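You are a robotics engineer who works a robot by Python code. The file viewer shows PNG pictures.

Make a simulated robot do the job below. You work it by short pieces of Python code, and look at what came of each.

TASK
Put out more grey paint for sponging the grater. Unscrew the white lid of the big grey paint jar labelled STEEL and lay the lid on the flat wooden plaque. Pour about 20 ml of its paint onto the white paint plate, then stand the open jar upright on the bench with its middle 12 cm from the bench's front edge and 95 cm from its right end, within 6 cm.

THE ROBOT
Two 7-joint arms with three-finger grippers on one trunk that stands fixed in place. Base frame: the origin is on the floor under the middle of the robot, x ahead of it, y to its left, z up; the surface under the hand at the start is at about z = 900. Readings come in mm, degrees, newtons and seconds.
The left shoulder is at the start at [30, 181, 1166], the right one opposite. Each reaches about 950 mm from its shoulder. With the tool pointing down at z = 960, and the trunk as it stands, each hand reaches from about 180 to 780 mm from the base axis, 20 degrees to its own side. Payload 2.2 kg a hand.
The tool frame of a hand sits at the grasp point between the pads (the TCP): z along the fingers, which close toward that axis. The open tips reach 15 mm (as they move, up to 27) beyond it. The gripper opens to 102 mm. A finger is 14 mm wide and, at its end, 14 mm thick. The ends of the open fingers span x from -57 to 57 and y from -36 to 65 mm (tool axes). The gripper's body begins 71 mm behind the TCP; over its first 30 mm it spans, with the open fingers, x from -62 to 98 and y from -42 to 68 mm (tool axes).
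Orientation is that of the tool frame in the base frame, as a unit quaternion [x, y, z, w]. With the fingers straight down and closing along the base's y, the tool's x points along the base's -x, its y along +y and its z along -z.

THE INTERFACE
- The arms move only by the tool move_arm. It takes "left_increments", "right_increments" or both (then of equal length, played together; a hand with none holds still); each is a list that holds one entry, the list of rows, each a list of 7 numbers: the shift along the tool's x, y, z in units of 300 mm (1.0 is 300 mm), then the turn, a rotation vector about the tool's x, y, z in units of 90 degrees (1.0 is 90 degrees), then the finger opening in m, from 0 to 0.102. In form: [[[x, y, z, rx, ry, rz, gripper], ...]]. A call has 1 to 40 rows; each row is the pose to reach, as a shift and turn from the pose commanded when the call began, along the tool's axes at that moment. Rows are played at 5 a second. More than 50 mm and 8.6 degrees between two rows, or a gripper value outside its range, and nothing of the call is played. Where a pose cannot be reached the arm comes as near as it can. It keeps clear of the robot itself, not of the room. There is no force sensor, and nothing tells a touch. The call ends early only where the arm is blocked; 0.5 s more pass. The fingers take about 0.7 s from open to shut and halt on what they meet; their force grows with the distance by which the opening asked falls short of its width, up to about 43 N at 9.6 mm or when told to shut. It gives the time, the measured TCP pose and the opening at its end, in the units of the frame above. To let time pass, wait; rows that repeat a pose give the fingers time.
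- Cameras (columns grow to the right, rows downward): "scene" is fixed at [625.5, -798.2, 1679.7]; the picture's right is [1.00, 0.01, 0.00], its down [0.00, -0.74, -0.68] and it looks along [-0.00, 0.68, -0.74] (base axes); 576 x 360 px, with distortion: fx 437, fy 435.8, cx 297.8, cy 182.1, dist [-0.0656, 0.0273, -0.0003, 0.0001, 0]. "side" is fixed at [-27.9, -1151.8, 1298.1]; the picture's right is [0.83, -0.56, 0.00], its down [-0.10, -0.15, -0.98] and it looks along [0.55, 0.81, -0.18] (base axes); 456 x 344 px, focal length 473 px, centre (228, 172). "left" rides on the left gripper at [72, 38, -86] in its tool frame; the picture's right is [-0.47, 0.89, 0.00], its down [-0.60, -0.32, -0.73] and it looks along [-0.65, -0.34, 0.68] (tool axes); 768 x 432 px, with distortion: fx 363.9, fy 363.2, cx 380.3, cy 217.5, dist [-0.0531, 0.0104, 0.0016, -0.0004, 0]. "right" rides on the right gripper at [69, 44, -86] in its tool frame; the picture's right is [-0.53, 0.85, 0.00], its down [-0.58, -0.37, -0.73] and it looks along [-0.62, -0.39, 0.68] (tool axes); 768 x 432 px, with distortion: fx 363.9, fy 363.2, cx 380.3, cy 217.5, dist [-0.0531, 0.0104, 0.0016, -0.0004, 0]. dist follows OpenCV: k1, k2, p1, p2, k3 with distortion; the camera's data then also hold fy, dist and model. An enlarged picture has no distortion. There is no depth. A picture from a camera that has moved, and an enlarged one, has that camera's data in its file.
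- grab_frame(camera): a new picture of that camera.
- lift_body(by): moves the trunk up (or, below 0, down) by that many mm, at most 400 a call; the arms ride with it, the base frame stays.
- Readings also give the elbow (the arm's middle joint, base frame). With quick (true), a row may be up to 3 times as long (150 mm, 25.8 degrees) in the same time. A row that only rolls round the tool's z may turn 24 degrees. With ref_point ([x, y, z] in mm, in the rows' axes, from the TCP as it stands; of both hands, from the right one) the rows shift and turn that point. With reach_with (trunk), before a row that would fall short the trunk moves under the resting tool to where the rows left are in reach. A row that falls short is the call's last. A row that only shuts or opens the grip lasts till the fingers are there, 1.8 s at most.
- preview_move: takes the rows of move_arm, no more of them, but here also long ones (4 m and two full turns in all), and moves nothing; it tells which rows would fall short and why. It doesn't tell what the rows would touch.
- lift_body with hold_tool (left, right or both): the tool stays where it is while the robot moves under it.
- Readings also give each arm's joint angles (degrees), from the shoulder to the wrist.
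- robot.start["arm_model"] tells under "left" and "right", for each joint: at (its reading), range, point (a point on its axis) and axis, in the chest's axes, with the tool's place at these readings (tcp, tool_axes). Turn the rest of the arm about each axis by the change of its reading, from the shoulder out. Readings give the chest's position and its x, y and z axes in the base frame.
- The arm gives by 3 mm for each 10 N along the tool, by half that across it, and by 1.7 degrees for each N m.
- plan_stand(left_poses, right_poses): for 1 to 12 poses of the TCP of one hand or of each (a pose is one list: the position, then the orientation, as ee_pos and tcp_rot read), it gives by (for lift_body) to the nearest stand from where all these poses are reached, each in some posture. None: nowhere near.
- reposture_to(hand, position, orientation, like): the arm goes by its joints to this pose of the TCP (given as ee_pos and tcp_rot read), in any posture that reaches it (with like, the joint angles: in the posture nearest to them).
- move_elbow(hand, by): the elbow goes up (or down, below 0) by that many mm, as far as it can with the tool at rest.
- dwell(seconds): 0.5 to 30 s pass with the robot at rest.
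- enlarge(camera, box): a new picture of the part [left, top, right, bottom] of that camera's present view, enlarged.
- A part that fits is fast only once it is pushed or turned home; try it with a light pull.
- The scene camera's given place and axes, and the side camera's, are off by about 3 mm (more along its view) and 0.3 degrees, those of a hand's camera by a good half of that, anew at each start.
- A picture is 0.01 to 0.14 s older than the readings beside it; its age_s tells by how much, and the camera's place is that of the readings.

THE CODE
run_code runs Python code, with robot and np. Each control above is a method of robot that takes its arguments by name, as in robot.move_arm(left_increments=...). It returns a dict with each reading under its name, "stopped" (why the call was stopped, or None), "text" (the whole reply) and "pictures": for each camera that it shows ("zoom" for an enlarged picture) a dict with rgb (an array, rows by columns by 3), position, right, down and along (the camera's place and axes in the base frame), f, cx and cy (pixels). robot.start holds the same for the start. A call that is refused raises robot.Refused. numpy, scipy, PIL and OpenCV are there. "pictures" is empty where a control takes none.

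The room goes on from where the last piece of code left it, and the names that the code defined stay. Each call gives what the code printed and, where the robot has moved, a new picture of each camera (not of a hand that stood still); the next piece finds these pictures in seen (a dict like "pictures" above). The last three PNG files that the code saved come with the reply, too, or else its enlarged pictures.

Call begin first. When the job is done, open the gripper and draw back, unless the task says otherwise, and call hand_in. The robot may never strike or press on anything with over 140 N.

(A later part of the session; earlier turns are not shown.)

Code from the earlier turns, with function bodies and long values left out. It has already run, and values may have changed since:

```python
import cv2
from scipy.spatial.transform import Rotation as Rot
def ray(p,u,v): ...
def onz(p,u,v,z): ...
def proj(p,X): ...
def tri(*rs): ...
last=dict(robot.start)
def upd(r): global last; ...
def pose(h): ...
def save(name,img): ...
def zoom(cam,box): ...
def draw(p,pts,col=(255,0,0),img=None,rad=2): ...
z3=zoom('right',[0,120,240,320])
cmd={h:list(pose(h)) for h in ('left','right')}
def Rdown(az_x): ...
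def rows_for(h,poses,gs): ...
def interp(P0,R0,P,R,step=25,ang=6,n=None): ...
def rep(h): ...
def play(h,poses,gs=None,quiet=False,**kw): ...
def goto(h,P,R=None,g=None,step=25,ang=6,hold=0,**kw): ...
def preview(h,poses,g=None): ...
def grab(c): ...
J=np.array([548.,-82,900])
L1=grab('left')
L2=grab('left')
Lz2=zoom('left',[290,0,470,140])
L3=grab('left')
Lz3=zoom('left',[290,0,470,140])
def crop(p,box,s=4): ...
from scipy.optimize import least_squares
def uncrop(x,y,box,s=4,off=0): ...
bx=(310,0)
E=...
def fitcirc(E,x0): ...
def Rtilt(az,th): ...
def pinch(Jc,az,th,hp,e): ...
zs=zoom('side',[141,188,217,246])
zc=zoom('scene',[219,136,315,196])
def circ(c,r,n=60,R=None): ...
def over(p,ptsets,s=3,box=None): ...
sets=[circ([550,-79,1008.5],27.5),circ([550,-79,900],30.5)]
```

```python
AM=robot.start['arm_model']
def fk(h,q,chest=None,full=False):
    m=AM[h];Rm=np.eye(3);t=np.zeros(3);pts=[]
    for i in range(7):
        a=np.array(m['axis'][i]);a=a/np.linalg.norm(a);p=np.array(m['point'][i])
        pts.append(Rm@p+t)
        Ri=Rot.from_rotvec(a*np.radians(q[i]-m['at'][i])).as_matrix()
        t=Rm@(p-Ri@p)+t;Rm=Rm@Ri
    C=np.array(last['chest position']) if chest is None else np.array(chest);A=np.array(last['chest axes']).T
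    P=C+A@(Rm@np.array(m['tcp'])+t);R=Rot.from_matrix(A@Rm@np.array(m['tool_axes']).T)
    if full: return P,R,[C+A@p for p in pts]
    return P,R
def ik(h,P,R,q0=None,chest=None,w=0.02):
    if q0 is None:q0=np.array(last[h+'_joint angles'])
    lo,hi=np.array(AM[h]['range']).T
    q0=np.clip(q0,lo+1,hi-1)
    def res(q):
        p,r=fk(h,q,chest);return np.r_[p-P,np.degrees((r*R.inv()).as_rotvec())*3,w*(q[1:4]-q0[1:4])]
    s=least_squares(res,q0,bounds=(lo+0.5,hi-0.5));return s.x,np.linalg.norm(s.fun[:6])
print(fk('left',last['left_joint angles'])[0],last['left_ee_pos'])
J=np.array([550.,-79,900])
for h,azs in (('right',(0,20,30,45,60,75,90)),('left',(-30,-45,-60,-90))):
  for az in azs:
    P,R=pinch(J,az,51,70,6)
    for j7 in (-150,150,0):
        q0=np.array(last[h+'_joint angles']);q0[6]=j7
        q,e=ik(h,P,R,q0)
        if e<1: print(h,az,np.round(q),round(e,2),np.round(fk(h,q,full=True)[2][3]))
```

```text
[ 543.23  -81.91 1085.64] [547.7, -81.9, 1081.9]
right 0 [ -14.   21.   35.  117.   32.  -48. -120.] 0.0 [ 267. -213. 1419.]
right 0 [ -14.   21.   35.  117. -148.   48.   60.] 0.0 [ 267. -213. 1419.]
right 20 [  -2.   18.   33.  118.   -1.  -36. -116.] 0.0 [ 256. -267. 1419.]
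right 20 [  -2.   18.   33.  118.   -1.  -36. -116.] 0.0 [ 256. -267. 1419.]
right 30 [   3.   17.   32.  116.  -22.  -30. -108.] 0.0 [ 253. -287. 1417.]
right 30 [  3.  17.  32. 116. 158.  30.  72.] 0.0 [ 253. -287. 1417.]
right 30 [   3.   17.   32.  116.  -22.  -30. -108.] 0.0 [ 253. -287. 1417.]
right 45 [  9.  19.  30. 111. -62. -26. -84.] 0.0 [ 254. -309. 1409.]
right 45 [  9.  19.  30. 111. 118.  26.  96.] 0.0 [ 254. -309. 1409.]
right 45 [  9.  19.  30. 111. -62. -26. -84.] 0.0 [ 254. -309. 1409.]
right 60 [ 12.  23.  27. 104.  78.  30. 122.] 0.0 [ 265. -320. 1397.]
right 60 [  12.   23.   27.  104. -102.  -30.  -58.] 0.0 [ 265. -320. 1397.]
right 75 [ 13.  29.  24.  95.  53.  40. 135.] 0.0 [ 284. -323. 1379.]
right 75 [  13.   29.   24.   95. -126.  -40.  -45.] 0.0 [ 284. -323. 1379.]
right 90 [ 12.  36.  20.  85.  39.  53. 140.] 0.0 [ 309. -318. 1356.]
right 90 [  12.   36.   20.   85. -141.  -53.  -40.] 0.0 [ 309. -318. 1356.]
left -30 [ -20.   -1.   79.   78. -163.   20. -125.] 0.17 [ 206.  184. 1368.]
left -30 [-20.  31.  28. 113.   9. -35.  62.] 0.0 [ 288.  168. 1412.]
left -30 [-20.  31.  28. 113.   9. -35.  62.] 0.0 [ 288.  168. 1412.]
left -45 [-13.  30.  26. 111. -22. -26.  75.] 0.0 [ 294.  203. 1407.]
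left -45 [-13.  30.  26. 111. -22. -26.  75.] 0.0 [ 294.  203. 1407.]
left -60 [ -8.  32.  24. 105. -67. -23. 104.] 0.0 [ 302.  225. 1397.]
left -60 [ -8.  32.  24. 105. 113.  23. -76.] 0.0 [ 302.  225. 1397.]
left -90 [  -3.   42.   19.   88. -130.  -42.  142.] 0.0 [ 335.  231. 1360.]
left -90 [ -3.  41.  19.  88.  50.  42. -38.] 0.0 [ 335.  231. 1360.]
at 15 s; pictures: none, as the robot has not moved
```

```python
r=goto('left',[550,-79,1100],Rdown(120),0.1)
def jpath(h,q1,Pend,Rend,n=30):
    q0=np.array(last[h+'_joint angles']);out=[]
    pa,ra=fk(h,q0);pb,rb=fk(h,q1)
    da=cmd[h][0]-pa;db=np.array(Pend)-pb
    for t in np.arange(1,n+1)/n:
        p,r_=fk(h,q0+(np.array(q1)-q0)*t);out.append((p+da*(1-t)+db*t,r_))
    out[-1]=(np.array(Pend,float),Rend)
    return out
Pp,Rp=pinch(J,90,51,70,6)
Ppre=Pp-Rp.apply([0,0,90])+[0,0,10]
q1,e=ik('right',Ppre,Rp,np.array([12,30,20,85,39,53,140.]));print(q1,e,Ppre)
path=jpath('right',q1,Ppre,Rp,32)
for p,r_ in path[::4]: print(p,r_.apply([0,0,1]),'cam',p+r_.apply([85,55,-90]))
preview('right',path,0.092)
```

```text
left t 19.3 pos [ 548.2  -80.3 1101.9] err [-1.8 -1.3  1.9] rerr [ 0.11  0.2  -0.  ] grip 100.1 J [-30.3, 38.9, 13.5, 71.4, -18.7, 67.8, -20.8] elb [279.0, 122.6, 1433.7]
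[ 16.89  29.35  18.22  82.79  33.22  63.78 144.37] 0.00030618600427483695 [ 550.   -176.09 1030.76]
[ 497.06 -299.81 1199.86] [-0.01  0.03 -1.  ] cam [ 418.28 -240.5  1292.73]
[ 502.26 -278.62 1172.34] [-0.05  0.15 -0.99] cam [ 454.07 -206.93 1276.69]
[ 507.42 -258.29 1147.09] [-0.08  0.26 -0.96] cam [ 497.09 -186.19 1261.3 ]
[ 512.95 -239.19 1123.91] [-0.1   0.37 -0.92] cam [ 542.94 -180.38 1242.19]
[ 519.13 -221.7  1102.49] [-0.1   0.48 -0.87] cam [ 585.94 -189.1  1215.74]
[ 526.17 -206.17 1082.47] [-0.09  0.57 -0.81] cam [ 620.13 -209.39 1179.99]
[ 534.12 -192.94 1063.38] [-0.07  0.66 -0.75] cam [ 640.43 -236.26 1135.29]
[ 542.93 -182.28 1044.75] [-0.04  0.73 -0.68] cam [ 643.81 -263.56 1084.32]
every row is in reach
at 19 s; pictures: scene, left, side
```

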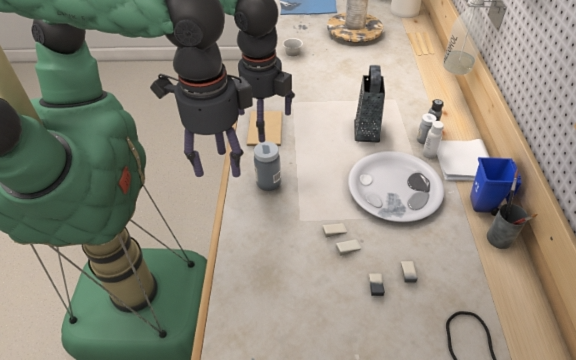

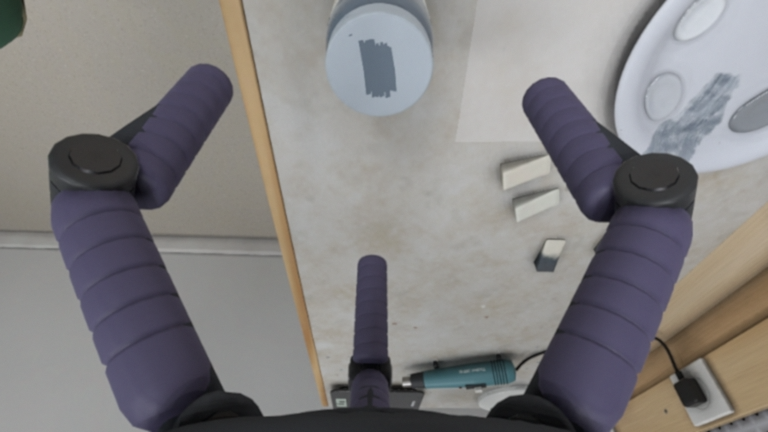

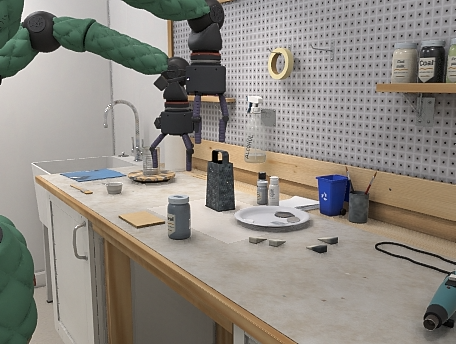

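```python
for uv in [(4,217),(25,229),(330,373),(416,414),(237,0),(150,85),(297,0)]: print(uv,onz(z3,*uv,900))
r=goto('left',[550,-79,1110],Rdown(120),0.072,hold=2)
r=play('right',path,0.092)
```

```text
(4, 217) [  432.03 -1037.29   900.  ]
(25, 229) [  446.25 -1040.39   900.  ]
(330, 373) [  693.42 -1044.39   900.  ]
(416, 414) [  789.04 -1046.69   900.  ]
(237, 0) [ 430.47 -693.29  900.  ]
(150, 85) [ 432.46 -804.52  900.  ]
(297, 0) [ 449.26 -663.69  900.  ]
left t 20.2 pos [ 549.3  -79.4 1112.1] err [-0.7 -0.4  2.1] rerr [-0.06 -0.1  -0.  ] grip 69.3 J [-30.6, 38.3, 13.2, 71.3, -18.5, 68.5, -20.9] elb [277.7, 125.2, 1438.5]
right t 27.2 pos [ 550.5 -177.2 1031.6] err [ 0.5  -1.11  0.84] rerr [-0.07 -0.1   0.21] grip 89.6 J [16.9, 28.8, 17.6, 83.9, 33.1, 63.7, 144.0] elb [271.5, -338.3, 1391.3]
at 27 s; pictures: scene, right, left, side
```

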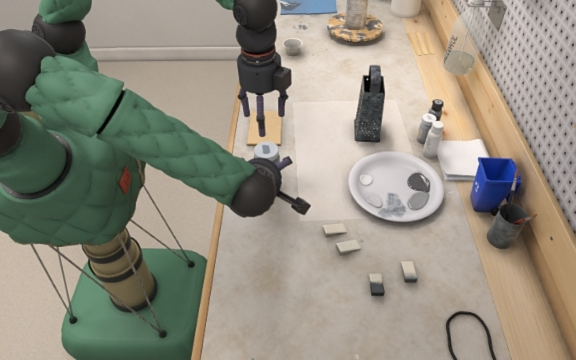

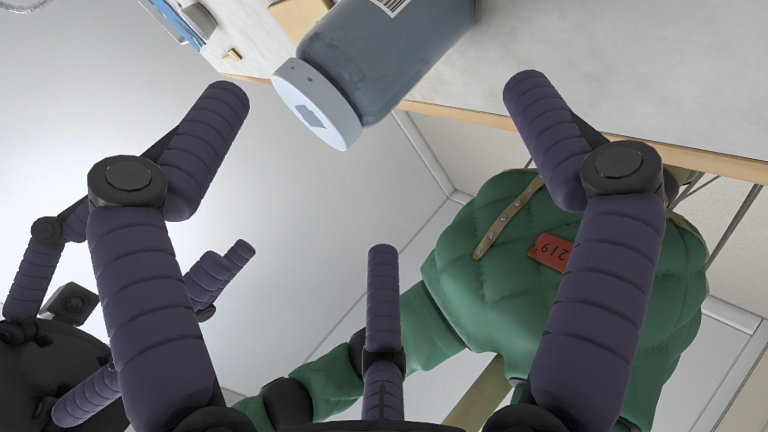

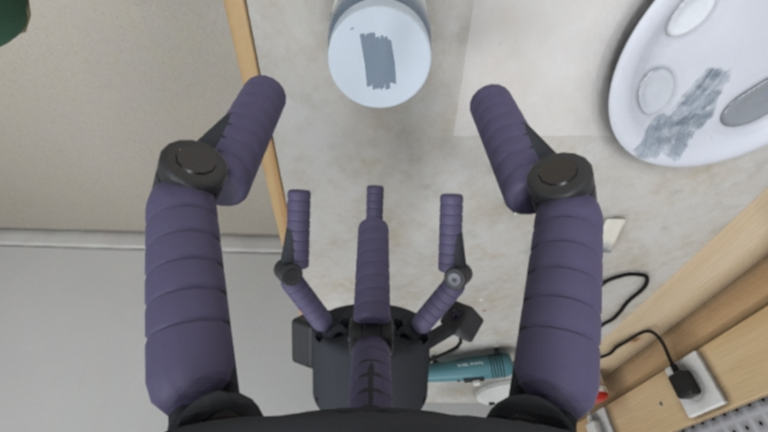

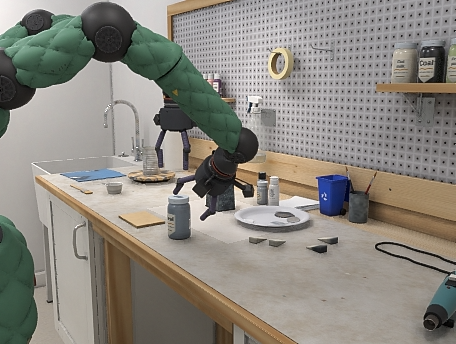

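```python
def jarsets(c,R=None,lid=True):
    c=np.array(c,float);R=Rot.identity() if R is None else R
    s=[circ(c+R.apply([0,0,h_]),r_,R=R) for h_,r_ in [(3,30.5),(40,30.5),(80,30.5)]]
    if lid:s+=[circ(c+R.apply([0,0,h_]),27.65,R=R) for h_ in (95,108)]
    return s
R1=grab('right')
r=goto('right',Pp-Rp.apply([0,0,30])+[0,0,2],Rp,0.092,step=12)
R2=grab('right')
save('a.png',over(R1,jarsets(J),2,[200,0,600,200]));save('b.png',over(R2,jarsets(J),2))
zs=zoom('side',[141,170,257,256]);save('c.png',cv2.resize(zs['rgb'],None,fx=2,fy=2,interpolation=cv2.INTER_CUBIC))
```

```text
right t 29.1 pos [ 550.2 -129.6  985.1] err [ 0.2  -0.14  0.1 ] rerr [ 0.08 -0.1   0.21] grip 89.6 J [14.0, 32.1, 20.9, 84.5, 36.5, 56.7, 141.3] elb [295.2, -323.8, 1367.6]
at 29 s; pictures: scene, right, side, a.png, b.png, c.png
```

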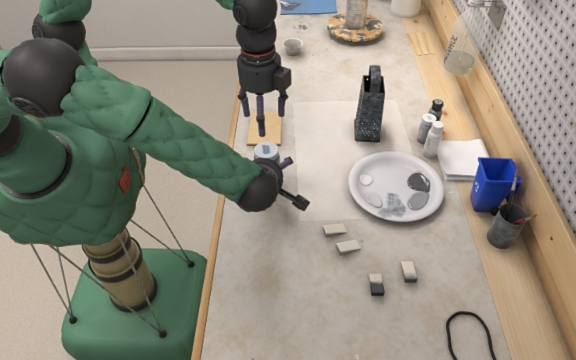

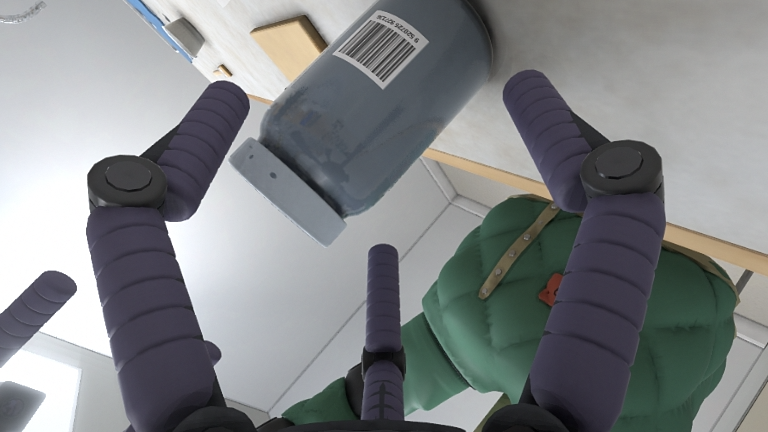

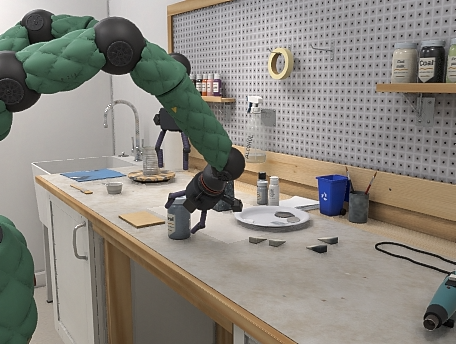

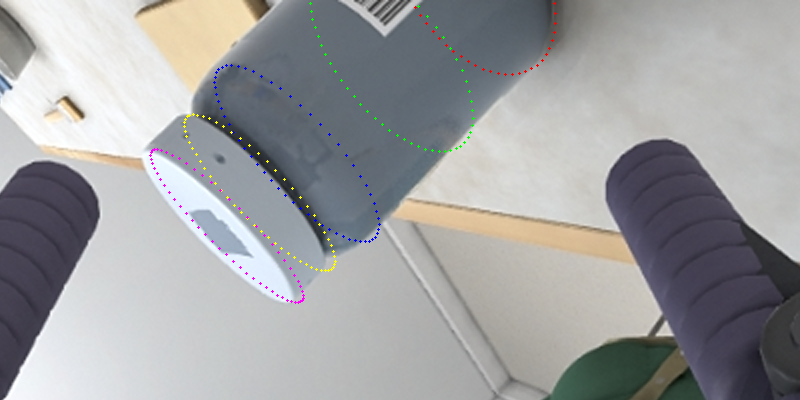

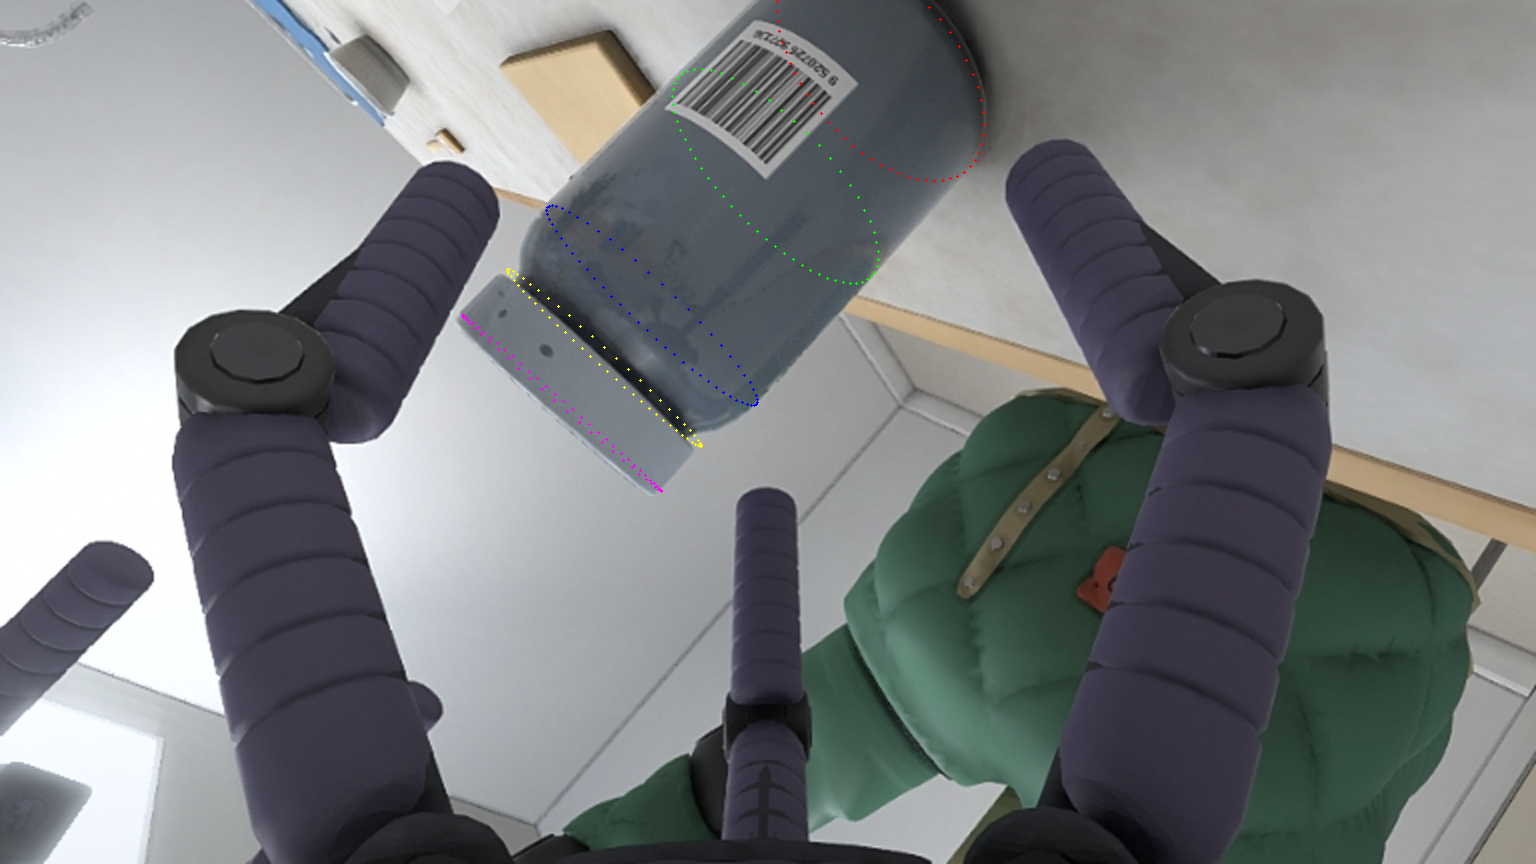

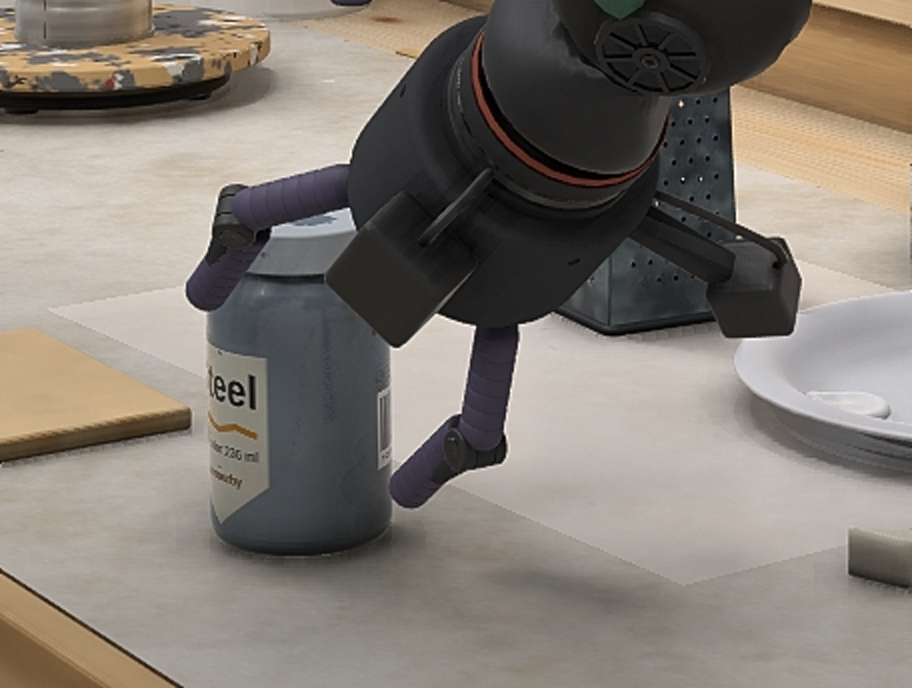

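```python
r=goto('right',Pp,Rp,0.086,step=8,hold=1)
r=goto('right',Pp,Rp,0.078,hold=2)
r=goto('right',Pp,Rp,0.069,hold=3)
R3=grab('right')
r=goto('right',Pp,Rp,0.058,hold=3)
R4=grab('right')
save('b.png',over(R4,jarsets(J),2))
zs=zoom('side',[141,170,257,256]);save('c.png',cv2.resize(zs['rgb'],None,fx=2,fy=2,interpolation=cv2.INTER_CUBIC))
off=np.array([0.7,0.4,-2])
for az in (120,90,150):
    preview('left',[(np.array([550,-79,1060])+off,Rdown(az)),(np.array([550,-79,1023])+off,Rdown(az))],0.068)
```

```text
right t 30.6 pos [ 550.7 -108.   964. ] err [ 0.7  -1.85 -0.12] rerr [ 0.08  0.2  -0.16] grip 83.5 J [12.6, 33.9, 22.5, 84.4, 38.8, 53.4, 139.8] elb [307.1, -314.7, 1357.1]
right t 31.5 pos [ 550.8 -107.9  964.5] err [ 0.8  -1.75  0.38] rerr [-0.43 -0.05 -0.15] grip 75.5 J [12.4, 33.8, 22.4, 84.6, 38.3, 53.1, 140.3] elb [303.9, -318.0, 1357.5]
right t 32.9 pos [ 550.9 -107.9  964. ] err [ 0.9  -1.75 -0.12] rerr [-0.33  0.26 -0.  ] grip 69.8 J [12.4, 33.9, 22.4, 84.5, 38.3, 53.3, 140.4] elb [303.4, -316.2, 1358.4]
right t 38.7 pos [ 550.9 -107.8  964.2] err [ 0.9  -1.65  0.08] rerr [-0.33  0.15 -0.05] grip 69.4 J [12.4, 33.8, 22.4, 84.5, 38.4, 53.2, 140.3] elb [303.1, -315.4, 1357.9]
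every row is in reach
every row is in reach
every row is in reach
at 40 s; pictures: scene, right, side, b.png, c.png
```

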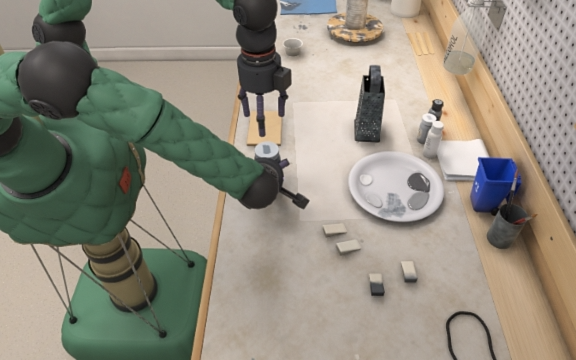

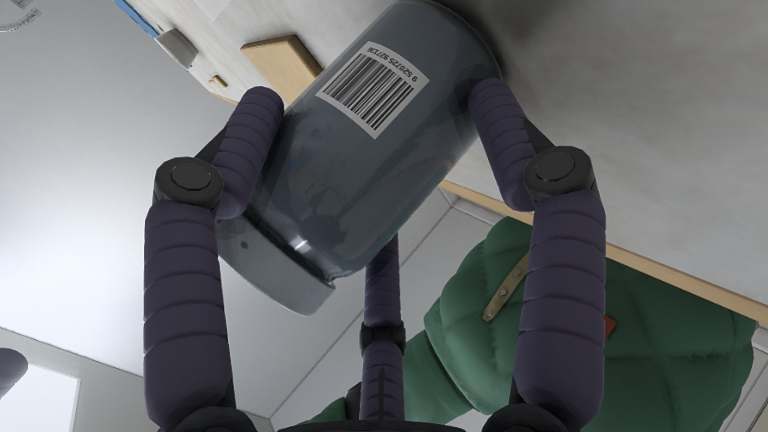

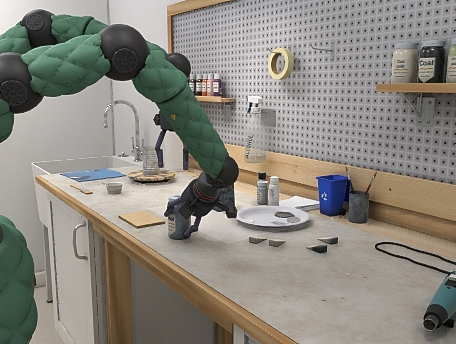

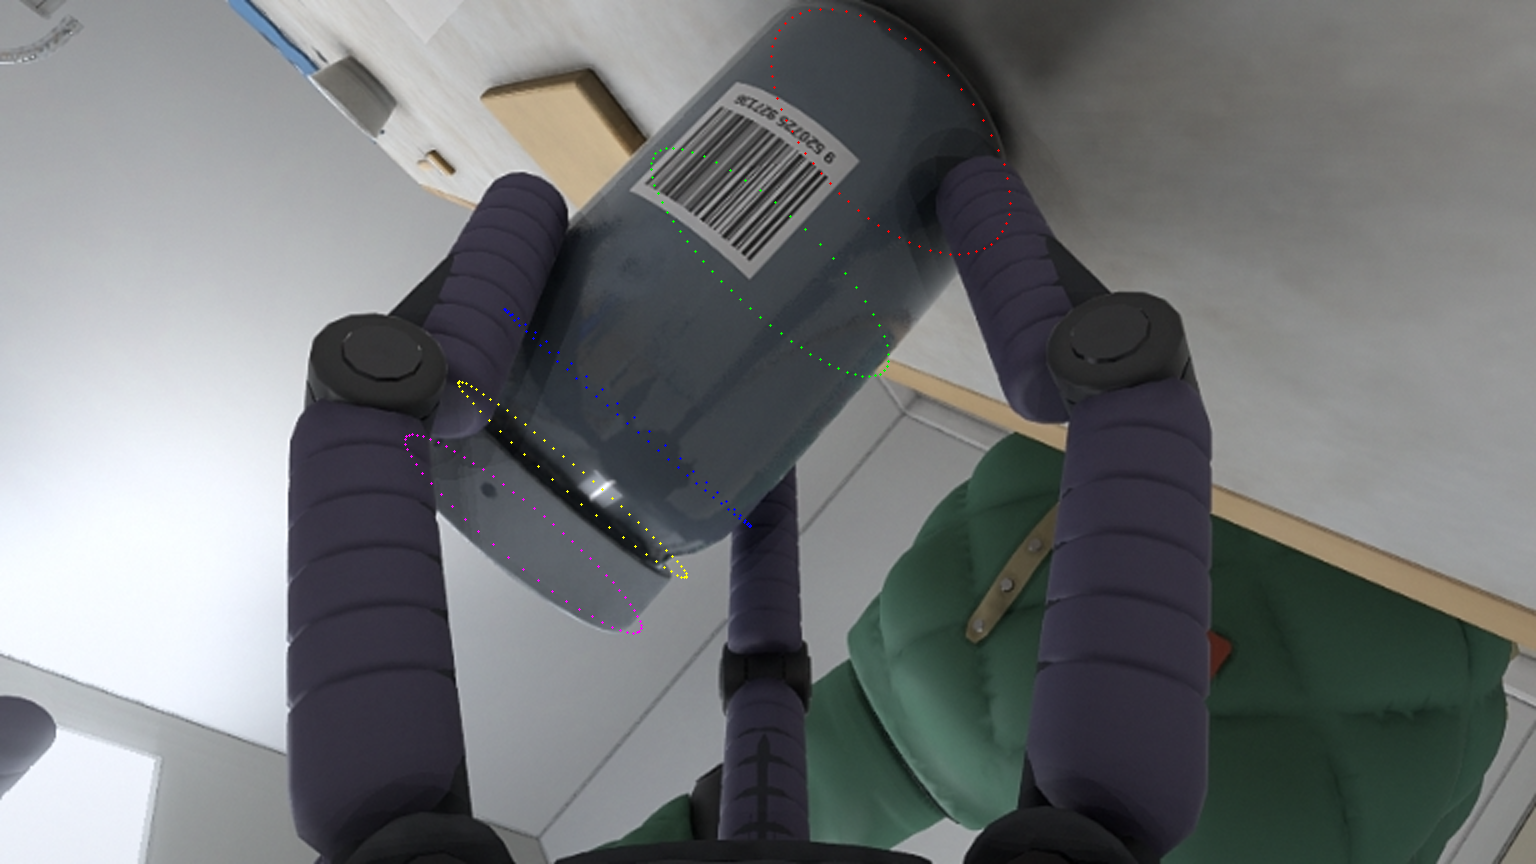

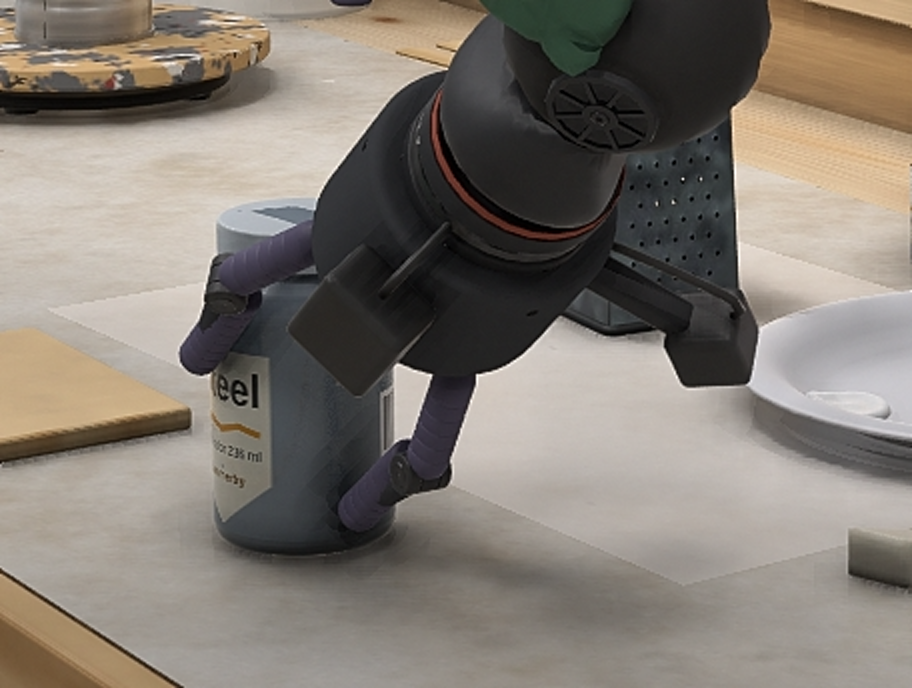

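```python
def handpts(P,R,op):
    r=op/2+7; d=r+7.5-31; tip=27-(55.6-np.sqrt(55.6**2-d*d))
    pts=[];rad=[]
    for a in (90,210,330):
        u=np.array([np.cos(np.radians(a)),np.sin(np.radians(a)),0]);v=np.array([-u[1],u[0],0]);ez=np.array([0,0,1.])
        for zz in np.linspace(tip,tip-49,18):
            for b in np.linspace(0,2*np.pi,12,endpoint=False): pts.append(u*r+ez*zz+7*(u*np.cos(b)+v*np.sin(b)));rad.append(0)
        k=u*(r+7.5)+ez*(tip-50)
        for w in (-4,0,4):pts.append(k+v*w);rad.append(8)
        for t in np.linspace(0,1,6):pts.append((u*(r+4)+ez*(tip-24))*(1-t)+(k+u*2)*t);rad.append(4.5)
        for t in np.linspace(0,1,12):pts.append(k*(1-t)+(u*31+ez*-77)*t);rad.append(7.5)
    for zz in np.linspace(-77,-135,10):
        for b in np.linspace(0,2*np.pi,48,endpoint=False):pts.append([42.5*np.cos(b),42.5*np.sin(b),zz]);rad.append(0)
    for zz in np.linspace(-135,-230,10):
        for b in np.linspace(0,2*np.pi,24,endpoint=False):pts.append([36*np.cos(b),36*np.sin(b),zz]);rad.append(0)
    for zz in np.linspace(-88,-128,5):
        for y in (-18,0,18):pts.append([-62,y,zz]);rad.append(0)
    pts.append([80,50,-98]);rad.append(22)
    return P+R.apply(np.array(pts)),np.array(rad)
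from scipy.spatial.distance import cdist
def clear(A,B): return (cdist(A[0],B[0])-A[1][:,None]-B[1][None,:]).min()
HR=handpts(*pose('right'),71.5)
for op in (55,65):
    print(op,[(az,round(clear(HR,handpts(np.array([551,-79,1023.]),Rdown(az),op)),1)) for az in range(60,181,10)])
```

```text
55 [(60, np.float64(1.4)), (70, np.float64(1.4)), (80, np.float64(2.6)), (90, np.float64(6.7)), (100, np.float64(11.4)), (110, np.float64(11.7)), (120, np.float64(11.5)), (130, np.float64(11.7)), (140, np.float64(11.4)), (150, np.float64(6.8)), (160, np.float64(2.6)), (170, np.float64(1.5)), (180, np.float64(1.4))]
65 [(60, np.float64(-1.4)), (70, np.float64(-1.9)), (80, np.float64(1.5)), (90, np.float64(3.6)), (100, np.float64(9.2)), (110, np.float64(7.0)), (120, np.float64(6.6)), (130, np.float64(7.0)), (140, np.float64(9.3)), (150, np.float64(3.7)), (160, np.float64(1.5)), (170, np.float64(-1.9)), (180, np.float64(-1.4))]
at 40 s; pictures: none, as the robot has not moved
```

```python
off=np.array([0.7,0.4,-2])
r=goto('left',np.array([551,-79,1050])+off,Rdown(92),0.067,step=15)
off=off-(pose('left')[0]-np.array([551,-79,1050]));print(off)
r=goto('left',np.array([551,-79,1023.5])+off,Rdown(92),0.067,step=7)
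L4=grab('left')
save('b.png',over(L4,jarsets([551,-79,900])[3:],2))
zs=zoom('side',[141,150,257,246]);save('c.png',cv2.resize(zs['rgb'],None,fx=2,fy=2,interpolation=cv2.INTER_CUBIC))
R5=grab('right');save('a.png',R5['rgb'])
```

```text
left t 43.8 pos [ 550.6  -79.  1051.1] err [-1.1 -0.4  3.1] rerr [-0.08 -0.08  0.11] grip 64.9 J [-28.7, 40.6, 15.8, 73.6, -20.0, 61.3, -47.8] elb [290.4, 120.2, 1418.7]
[ 1.1  0.4 -3.1]
left t 45.2 pos [ 550.9  -79.1 1024.7] err [-1.2 -0.5  4.3] rerr [0.   0.   0.11] grip 64.9 J [-27.9, 42.0, 17.0, 73.8, -20.8, 58.5, -47.3] elb [302.4, 116.8, 1406.6]
at 47 s; pictures: scene, left, side, b.png, c.png, a.png
```

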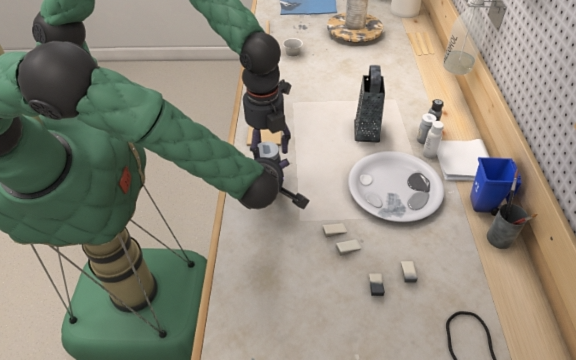

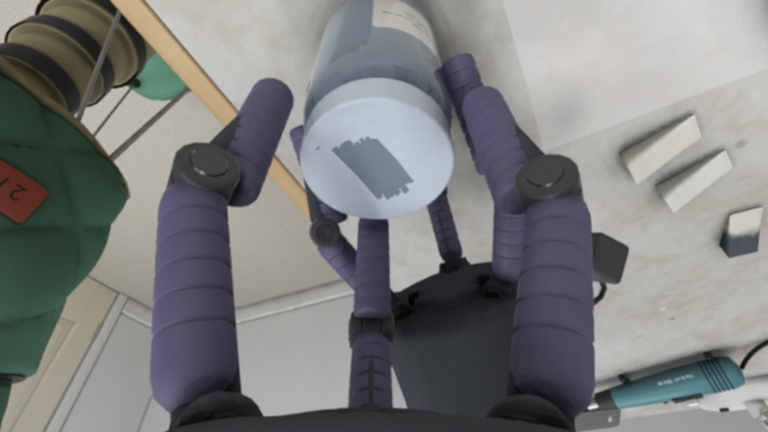

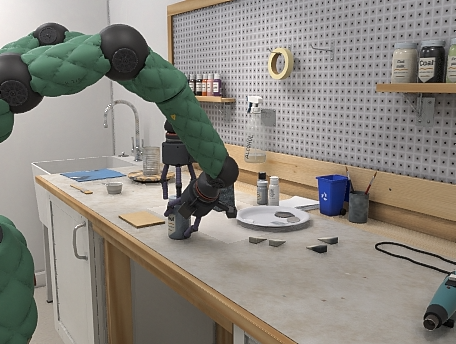

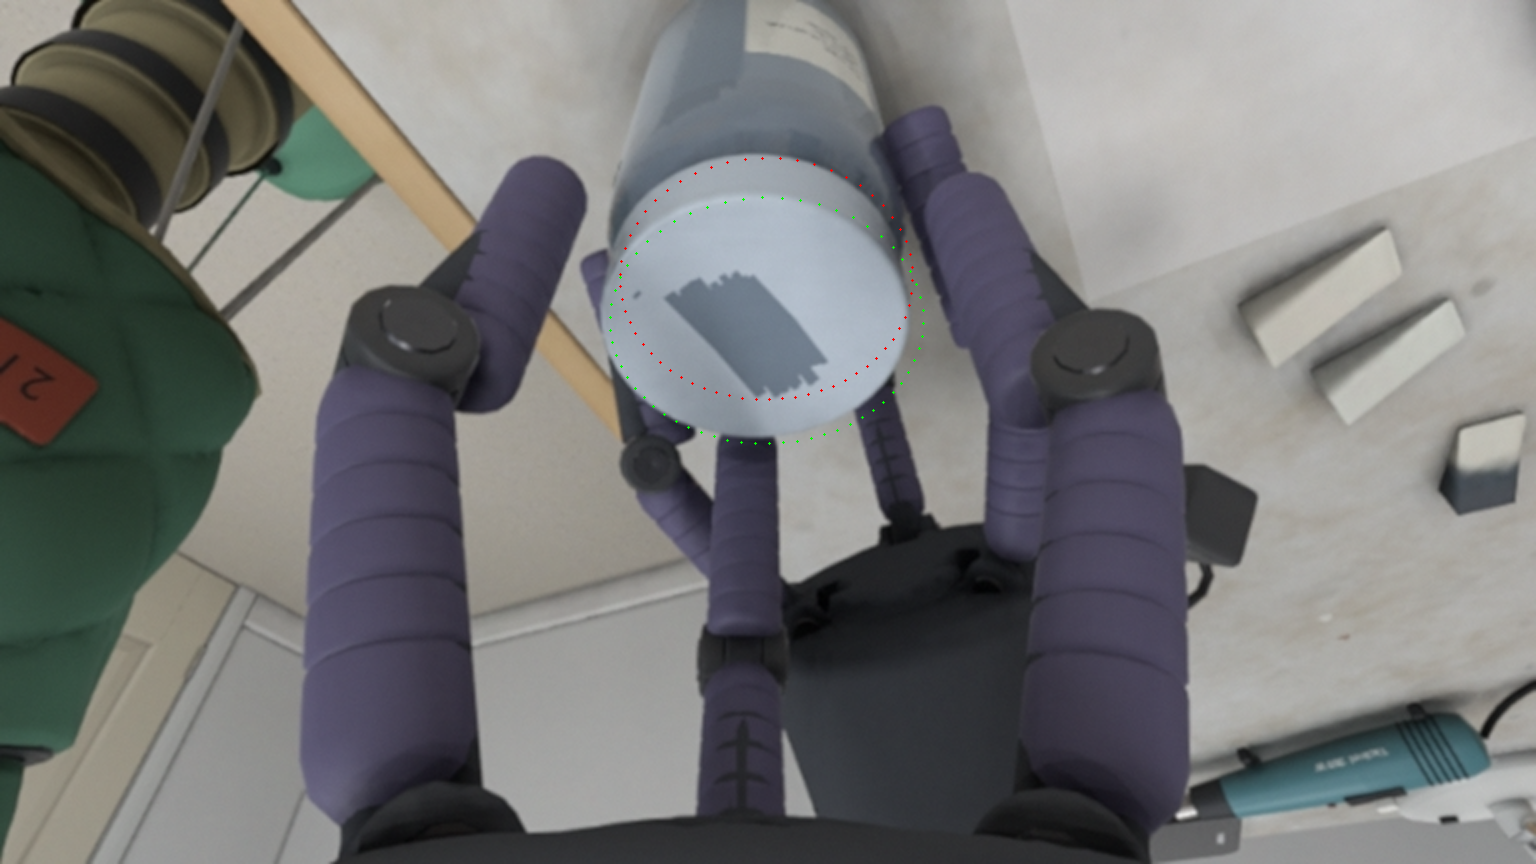

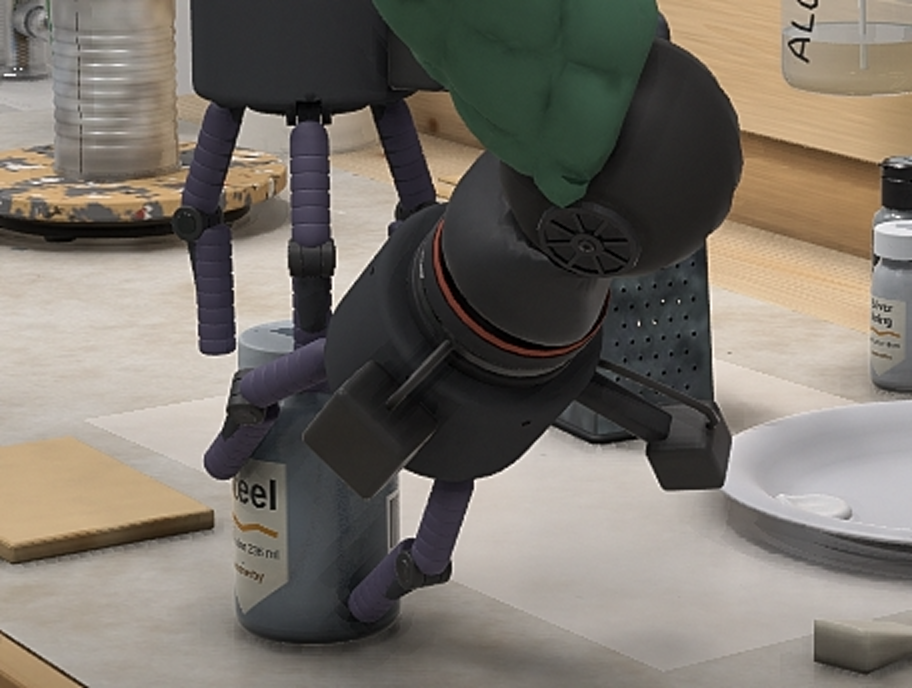

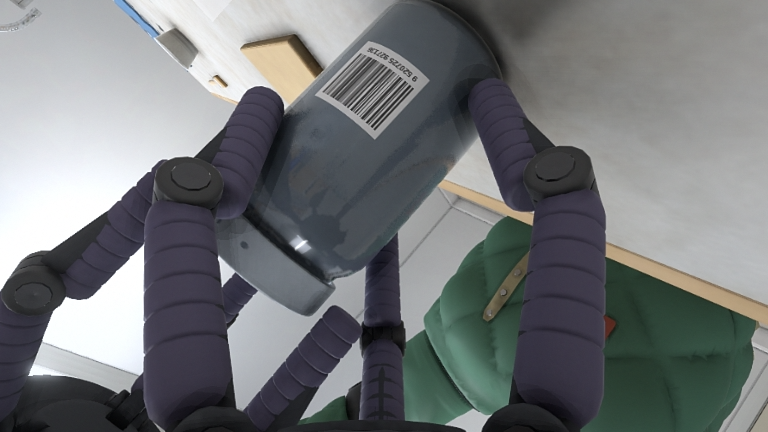

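```python
PL=cmd['left'][0]+[0,0,-3.5]
r=goto('left',PL,Rdown(92),0.067,hold=1)
r=goto('left',PL,Rdown(92),0.052,hold=1)
r=goto('left',PL,Rdown(92),0.040,hold=0)
rep('right')
Ra=grab('right');La=grab('left')
r=goto('left',PL+[0,0,0.3],Rdown(120),0.040,ang=3,hold=1)
rep('right')
Rb=grab('right');Lb=grab('left')
save('a.png',np.vstack([np.hstack([Ra['rgb'],La['rgb']]),np.hstack([Rb['rgb'],Lb['rgb']])]))
```

```text
left t 49.4 pos [ 551.9  -78.8 1020.2] err [-0.2 -0.2  3.3] rerr [-0.08 -0.08  0.11] grip 64.9 J [-27.7, 42.1, 17.3, 73.9, -21.0, 57.9, -47.3] elb [300.6, 117.8, 1405.5]
left t 50.4 pos [ 550.9  -78.8 1019.9] err [-1.2 -0.2  3. ] rerr [-0.08  0.08  0.11] grip 52.4 J [-27.8, 42.1, 17.3, 73.9, -20.8, 58.0, -47.3] elb [300.6, 117.8, 1405.5]
left t 51.0 pos [ 550.7  -78.9 1020. ] err [-1.4 -0.3  3.1] rerr [-0.08 -0.08  0.11] grip 51.7 J [-27.8, 42.0, 17.3, 74.0, -20.9, 57.9, -47.1] elb [301.7, 116.1, 1405.3]
right t 51.0 pos [ 551.3 -106.1  964.6] err [1.3  0.05 0.48] rerr [-0.33 -0.05 -0.15] grip 69.4 J [12.4, 33.8, 22.4, 84.5, 38.5, 53.2, 140.2] elb [303.1, -315.4, 1357.9]
left t 53.7 pos [ 550.3  -78.9 1019.4] err [-1.8 -0.3  2.2] rerr [-0.3   0.17 -0.51] grip 51.0 J [-27.8, 41.6, 18.4, 73.0, -20.6, 58.1, -20.0] elb [301.7, 115.9, 1398.6]
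right t 53.7 pos [ 550.1 -106.5  963.8] err [ 0.1  -0.35 -0.32] rerr [-0.33  0.11  0.56] grip 69.4 J [12.3, 34.1, 22.2, 84.2, 38.0, 53.7, 140.4] elb [305.9, -314.6, 1358.9]
at 54 s; pictures: scene, left, side, a.png
```

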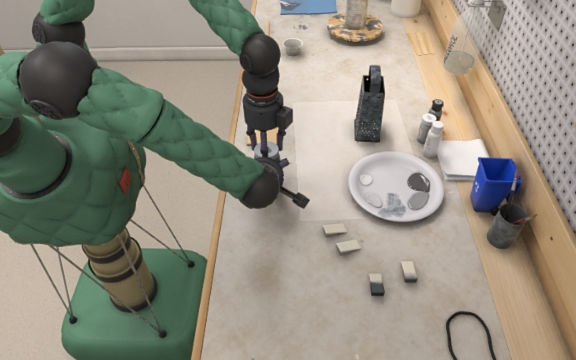

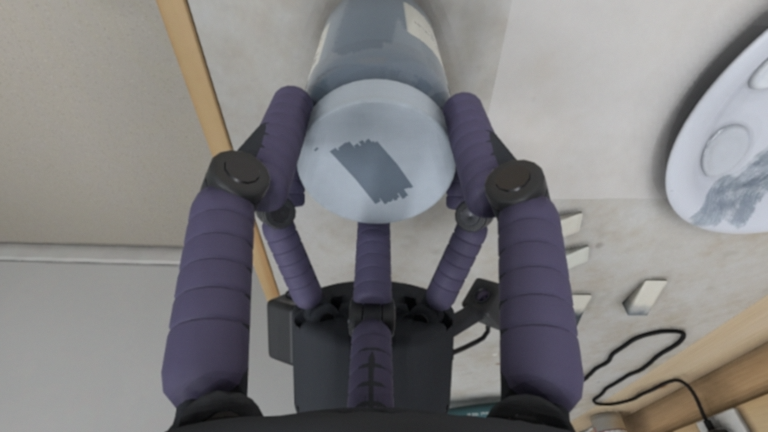

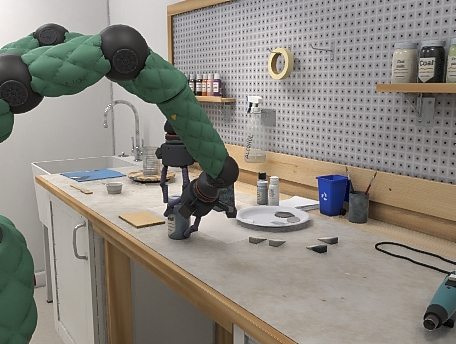

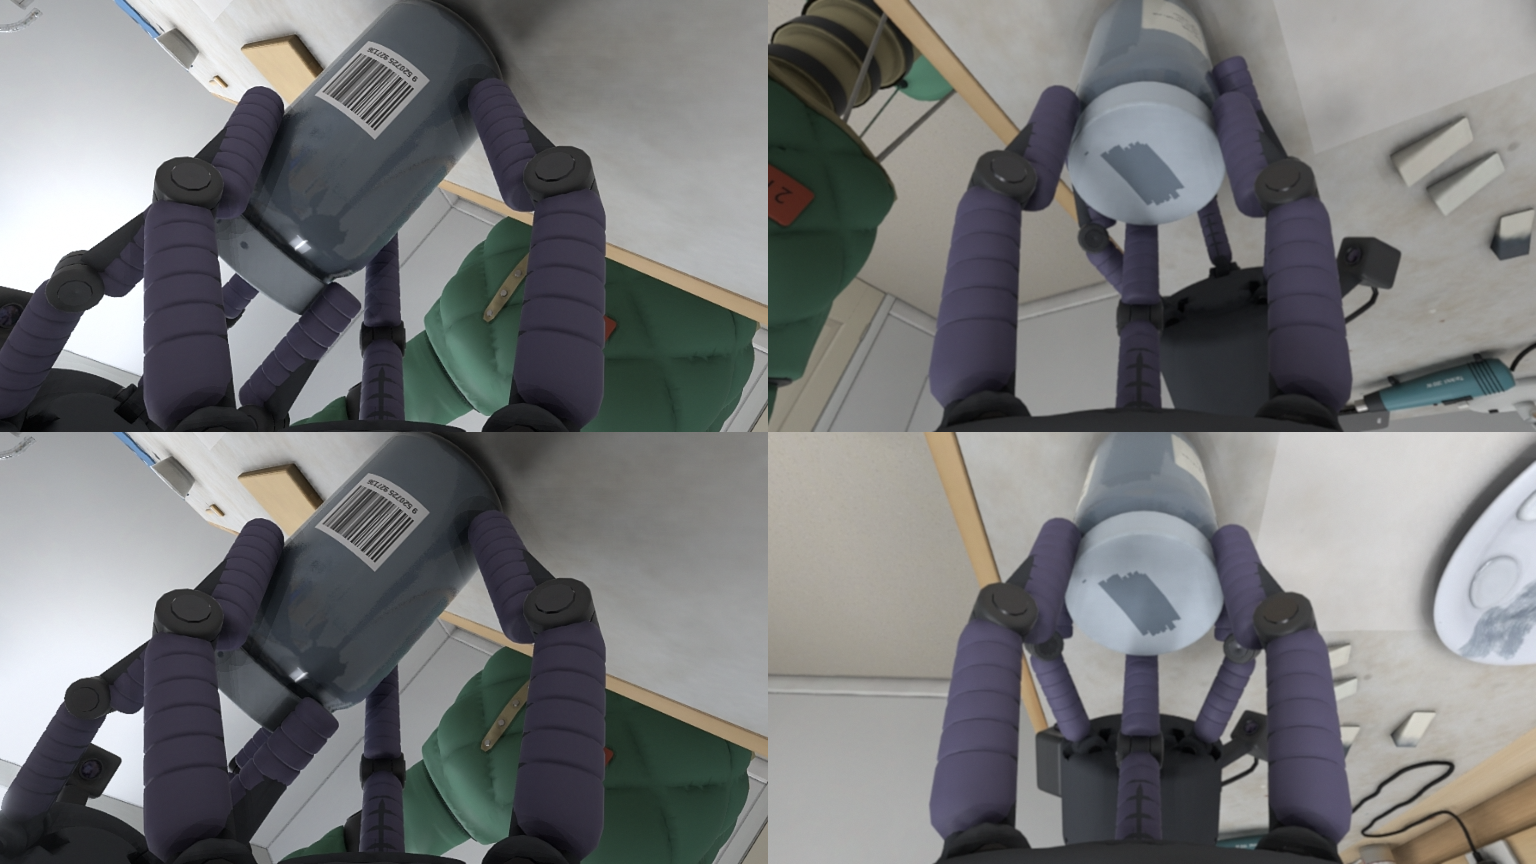

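```python
r=goto('left',PL+[0,0,0.8],Rdown(148),0.040,ang=4,hold=1)
total=56
logs=[]
def stroke(dz=0.5):
    global PL,total
    PL=PL+[0,0,dz]
    goto('left',cmd['left'][0],None,0.066,quiet=True)
    goto('left',PL,Rdown(92),0.066,ang=6,hold=1,quiet=True)
    goto('left',PL,None,0.040,quiet=True)
    rep('left')
    goto('left',PL+[0,0,0.8],Rdown(148),0.040,ang=4,hold=1)
    rep('right')
    total+=56
    logs.append((grab('right'),grab('left')))
    print('total',total)
logs.append((grab('right'),grab('left')))
stroke();stroke()
save('a.png',np.vstack([np.hstack([a['rgb'],b['rgb']]) for a,b in logs[-3:]]))
```

```text
left t 57.9 pos [ 550.7  -78.8 1019.7] err [-1.4 -0.2  2. ] rerr [-0.36 -0.02 -0.16] grip 51.0 J [-27.8, 40.9, 19.6, 72.2, -20.6, 58.2, 8.1] elb [299.9, 117.6, 1402.7]
left t 62.5 pos [ 551.   -79.5 1019.4] err [-1.1 -0.9  2. ] rerr [-0.24  0.08 -0.22] grip 50.7 J [-27.8, 41.8, 17.9, 73.4, -20.8, 58.0, -47.6] elb [298.8, 117.0, 1404.5]
left t 65.9 pos [ 550.9  -79.4 1020. ] err [-1.2 -0.8  1.8] rerr [-0.25 -0.05 -0.05] grip 50.7 J [-27.6, 41.5, 18.9, 73.1, -20.8, 57.5, 8.4] elb [299.7, 116.1, 1406.2]
right t 65.9 pos [ 550.3 -106.6  964.5] err [ 0.3  -0.45  0.38] rerr [-0.33  0.15 -0.05] grip 69.4 J [12.5, 34.3, 22.5, 84.3, 38.5, 53.1, 140.1] elb [306.7, -313.6, 1360.4]
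total 112
left t 70.5 pos [ 551.8  -80.  1020.8] err [-0.3 -1.4  2.9] rerr [-0.24 -0.09 -0.22] grip 51.0 J [-27.7, 42.2, 17.3, 74.2, -21.0, 57.3, -47.5] elb [302.1, 117.7, 1407.3]
left t 74.1 pos [ 551.5  -80.  1021.3] err [-0.6 -1.4  2.6] rerr [-0.2  -0.3  -0.16] grip 51.0 J [-27.8, 41.0, 19.8, 72.6, -21.1, 57.6, 8.6] elb [298.8, 115.4, 1407.2]
right t 74.1 pos [ 550.4 -106.7  964.5] err [ 0.4  -0.55  0.38] rerr [-0.33  0.15 -0.05] grip 69.4 J [12.4, 34.3, 22.5, 84.2, 38.4, 53.0, 140.1] elb [307.2, -317.1, 1360.9]
total 168
at 74 s; pictures: scene, left, side, a.png
```

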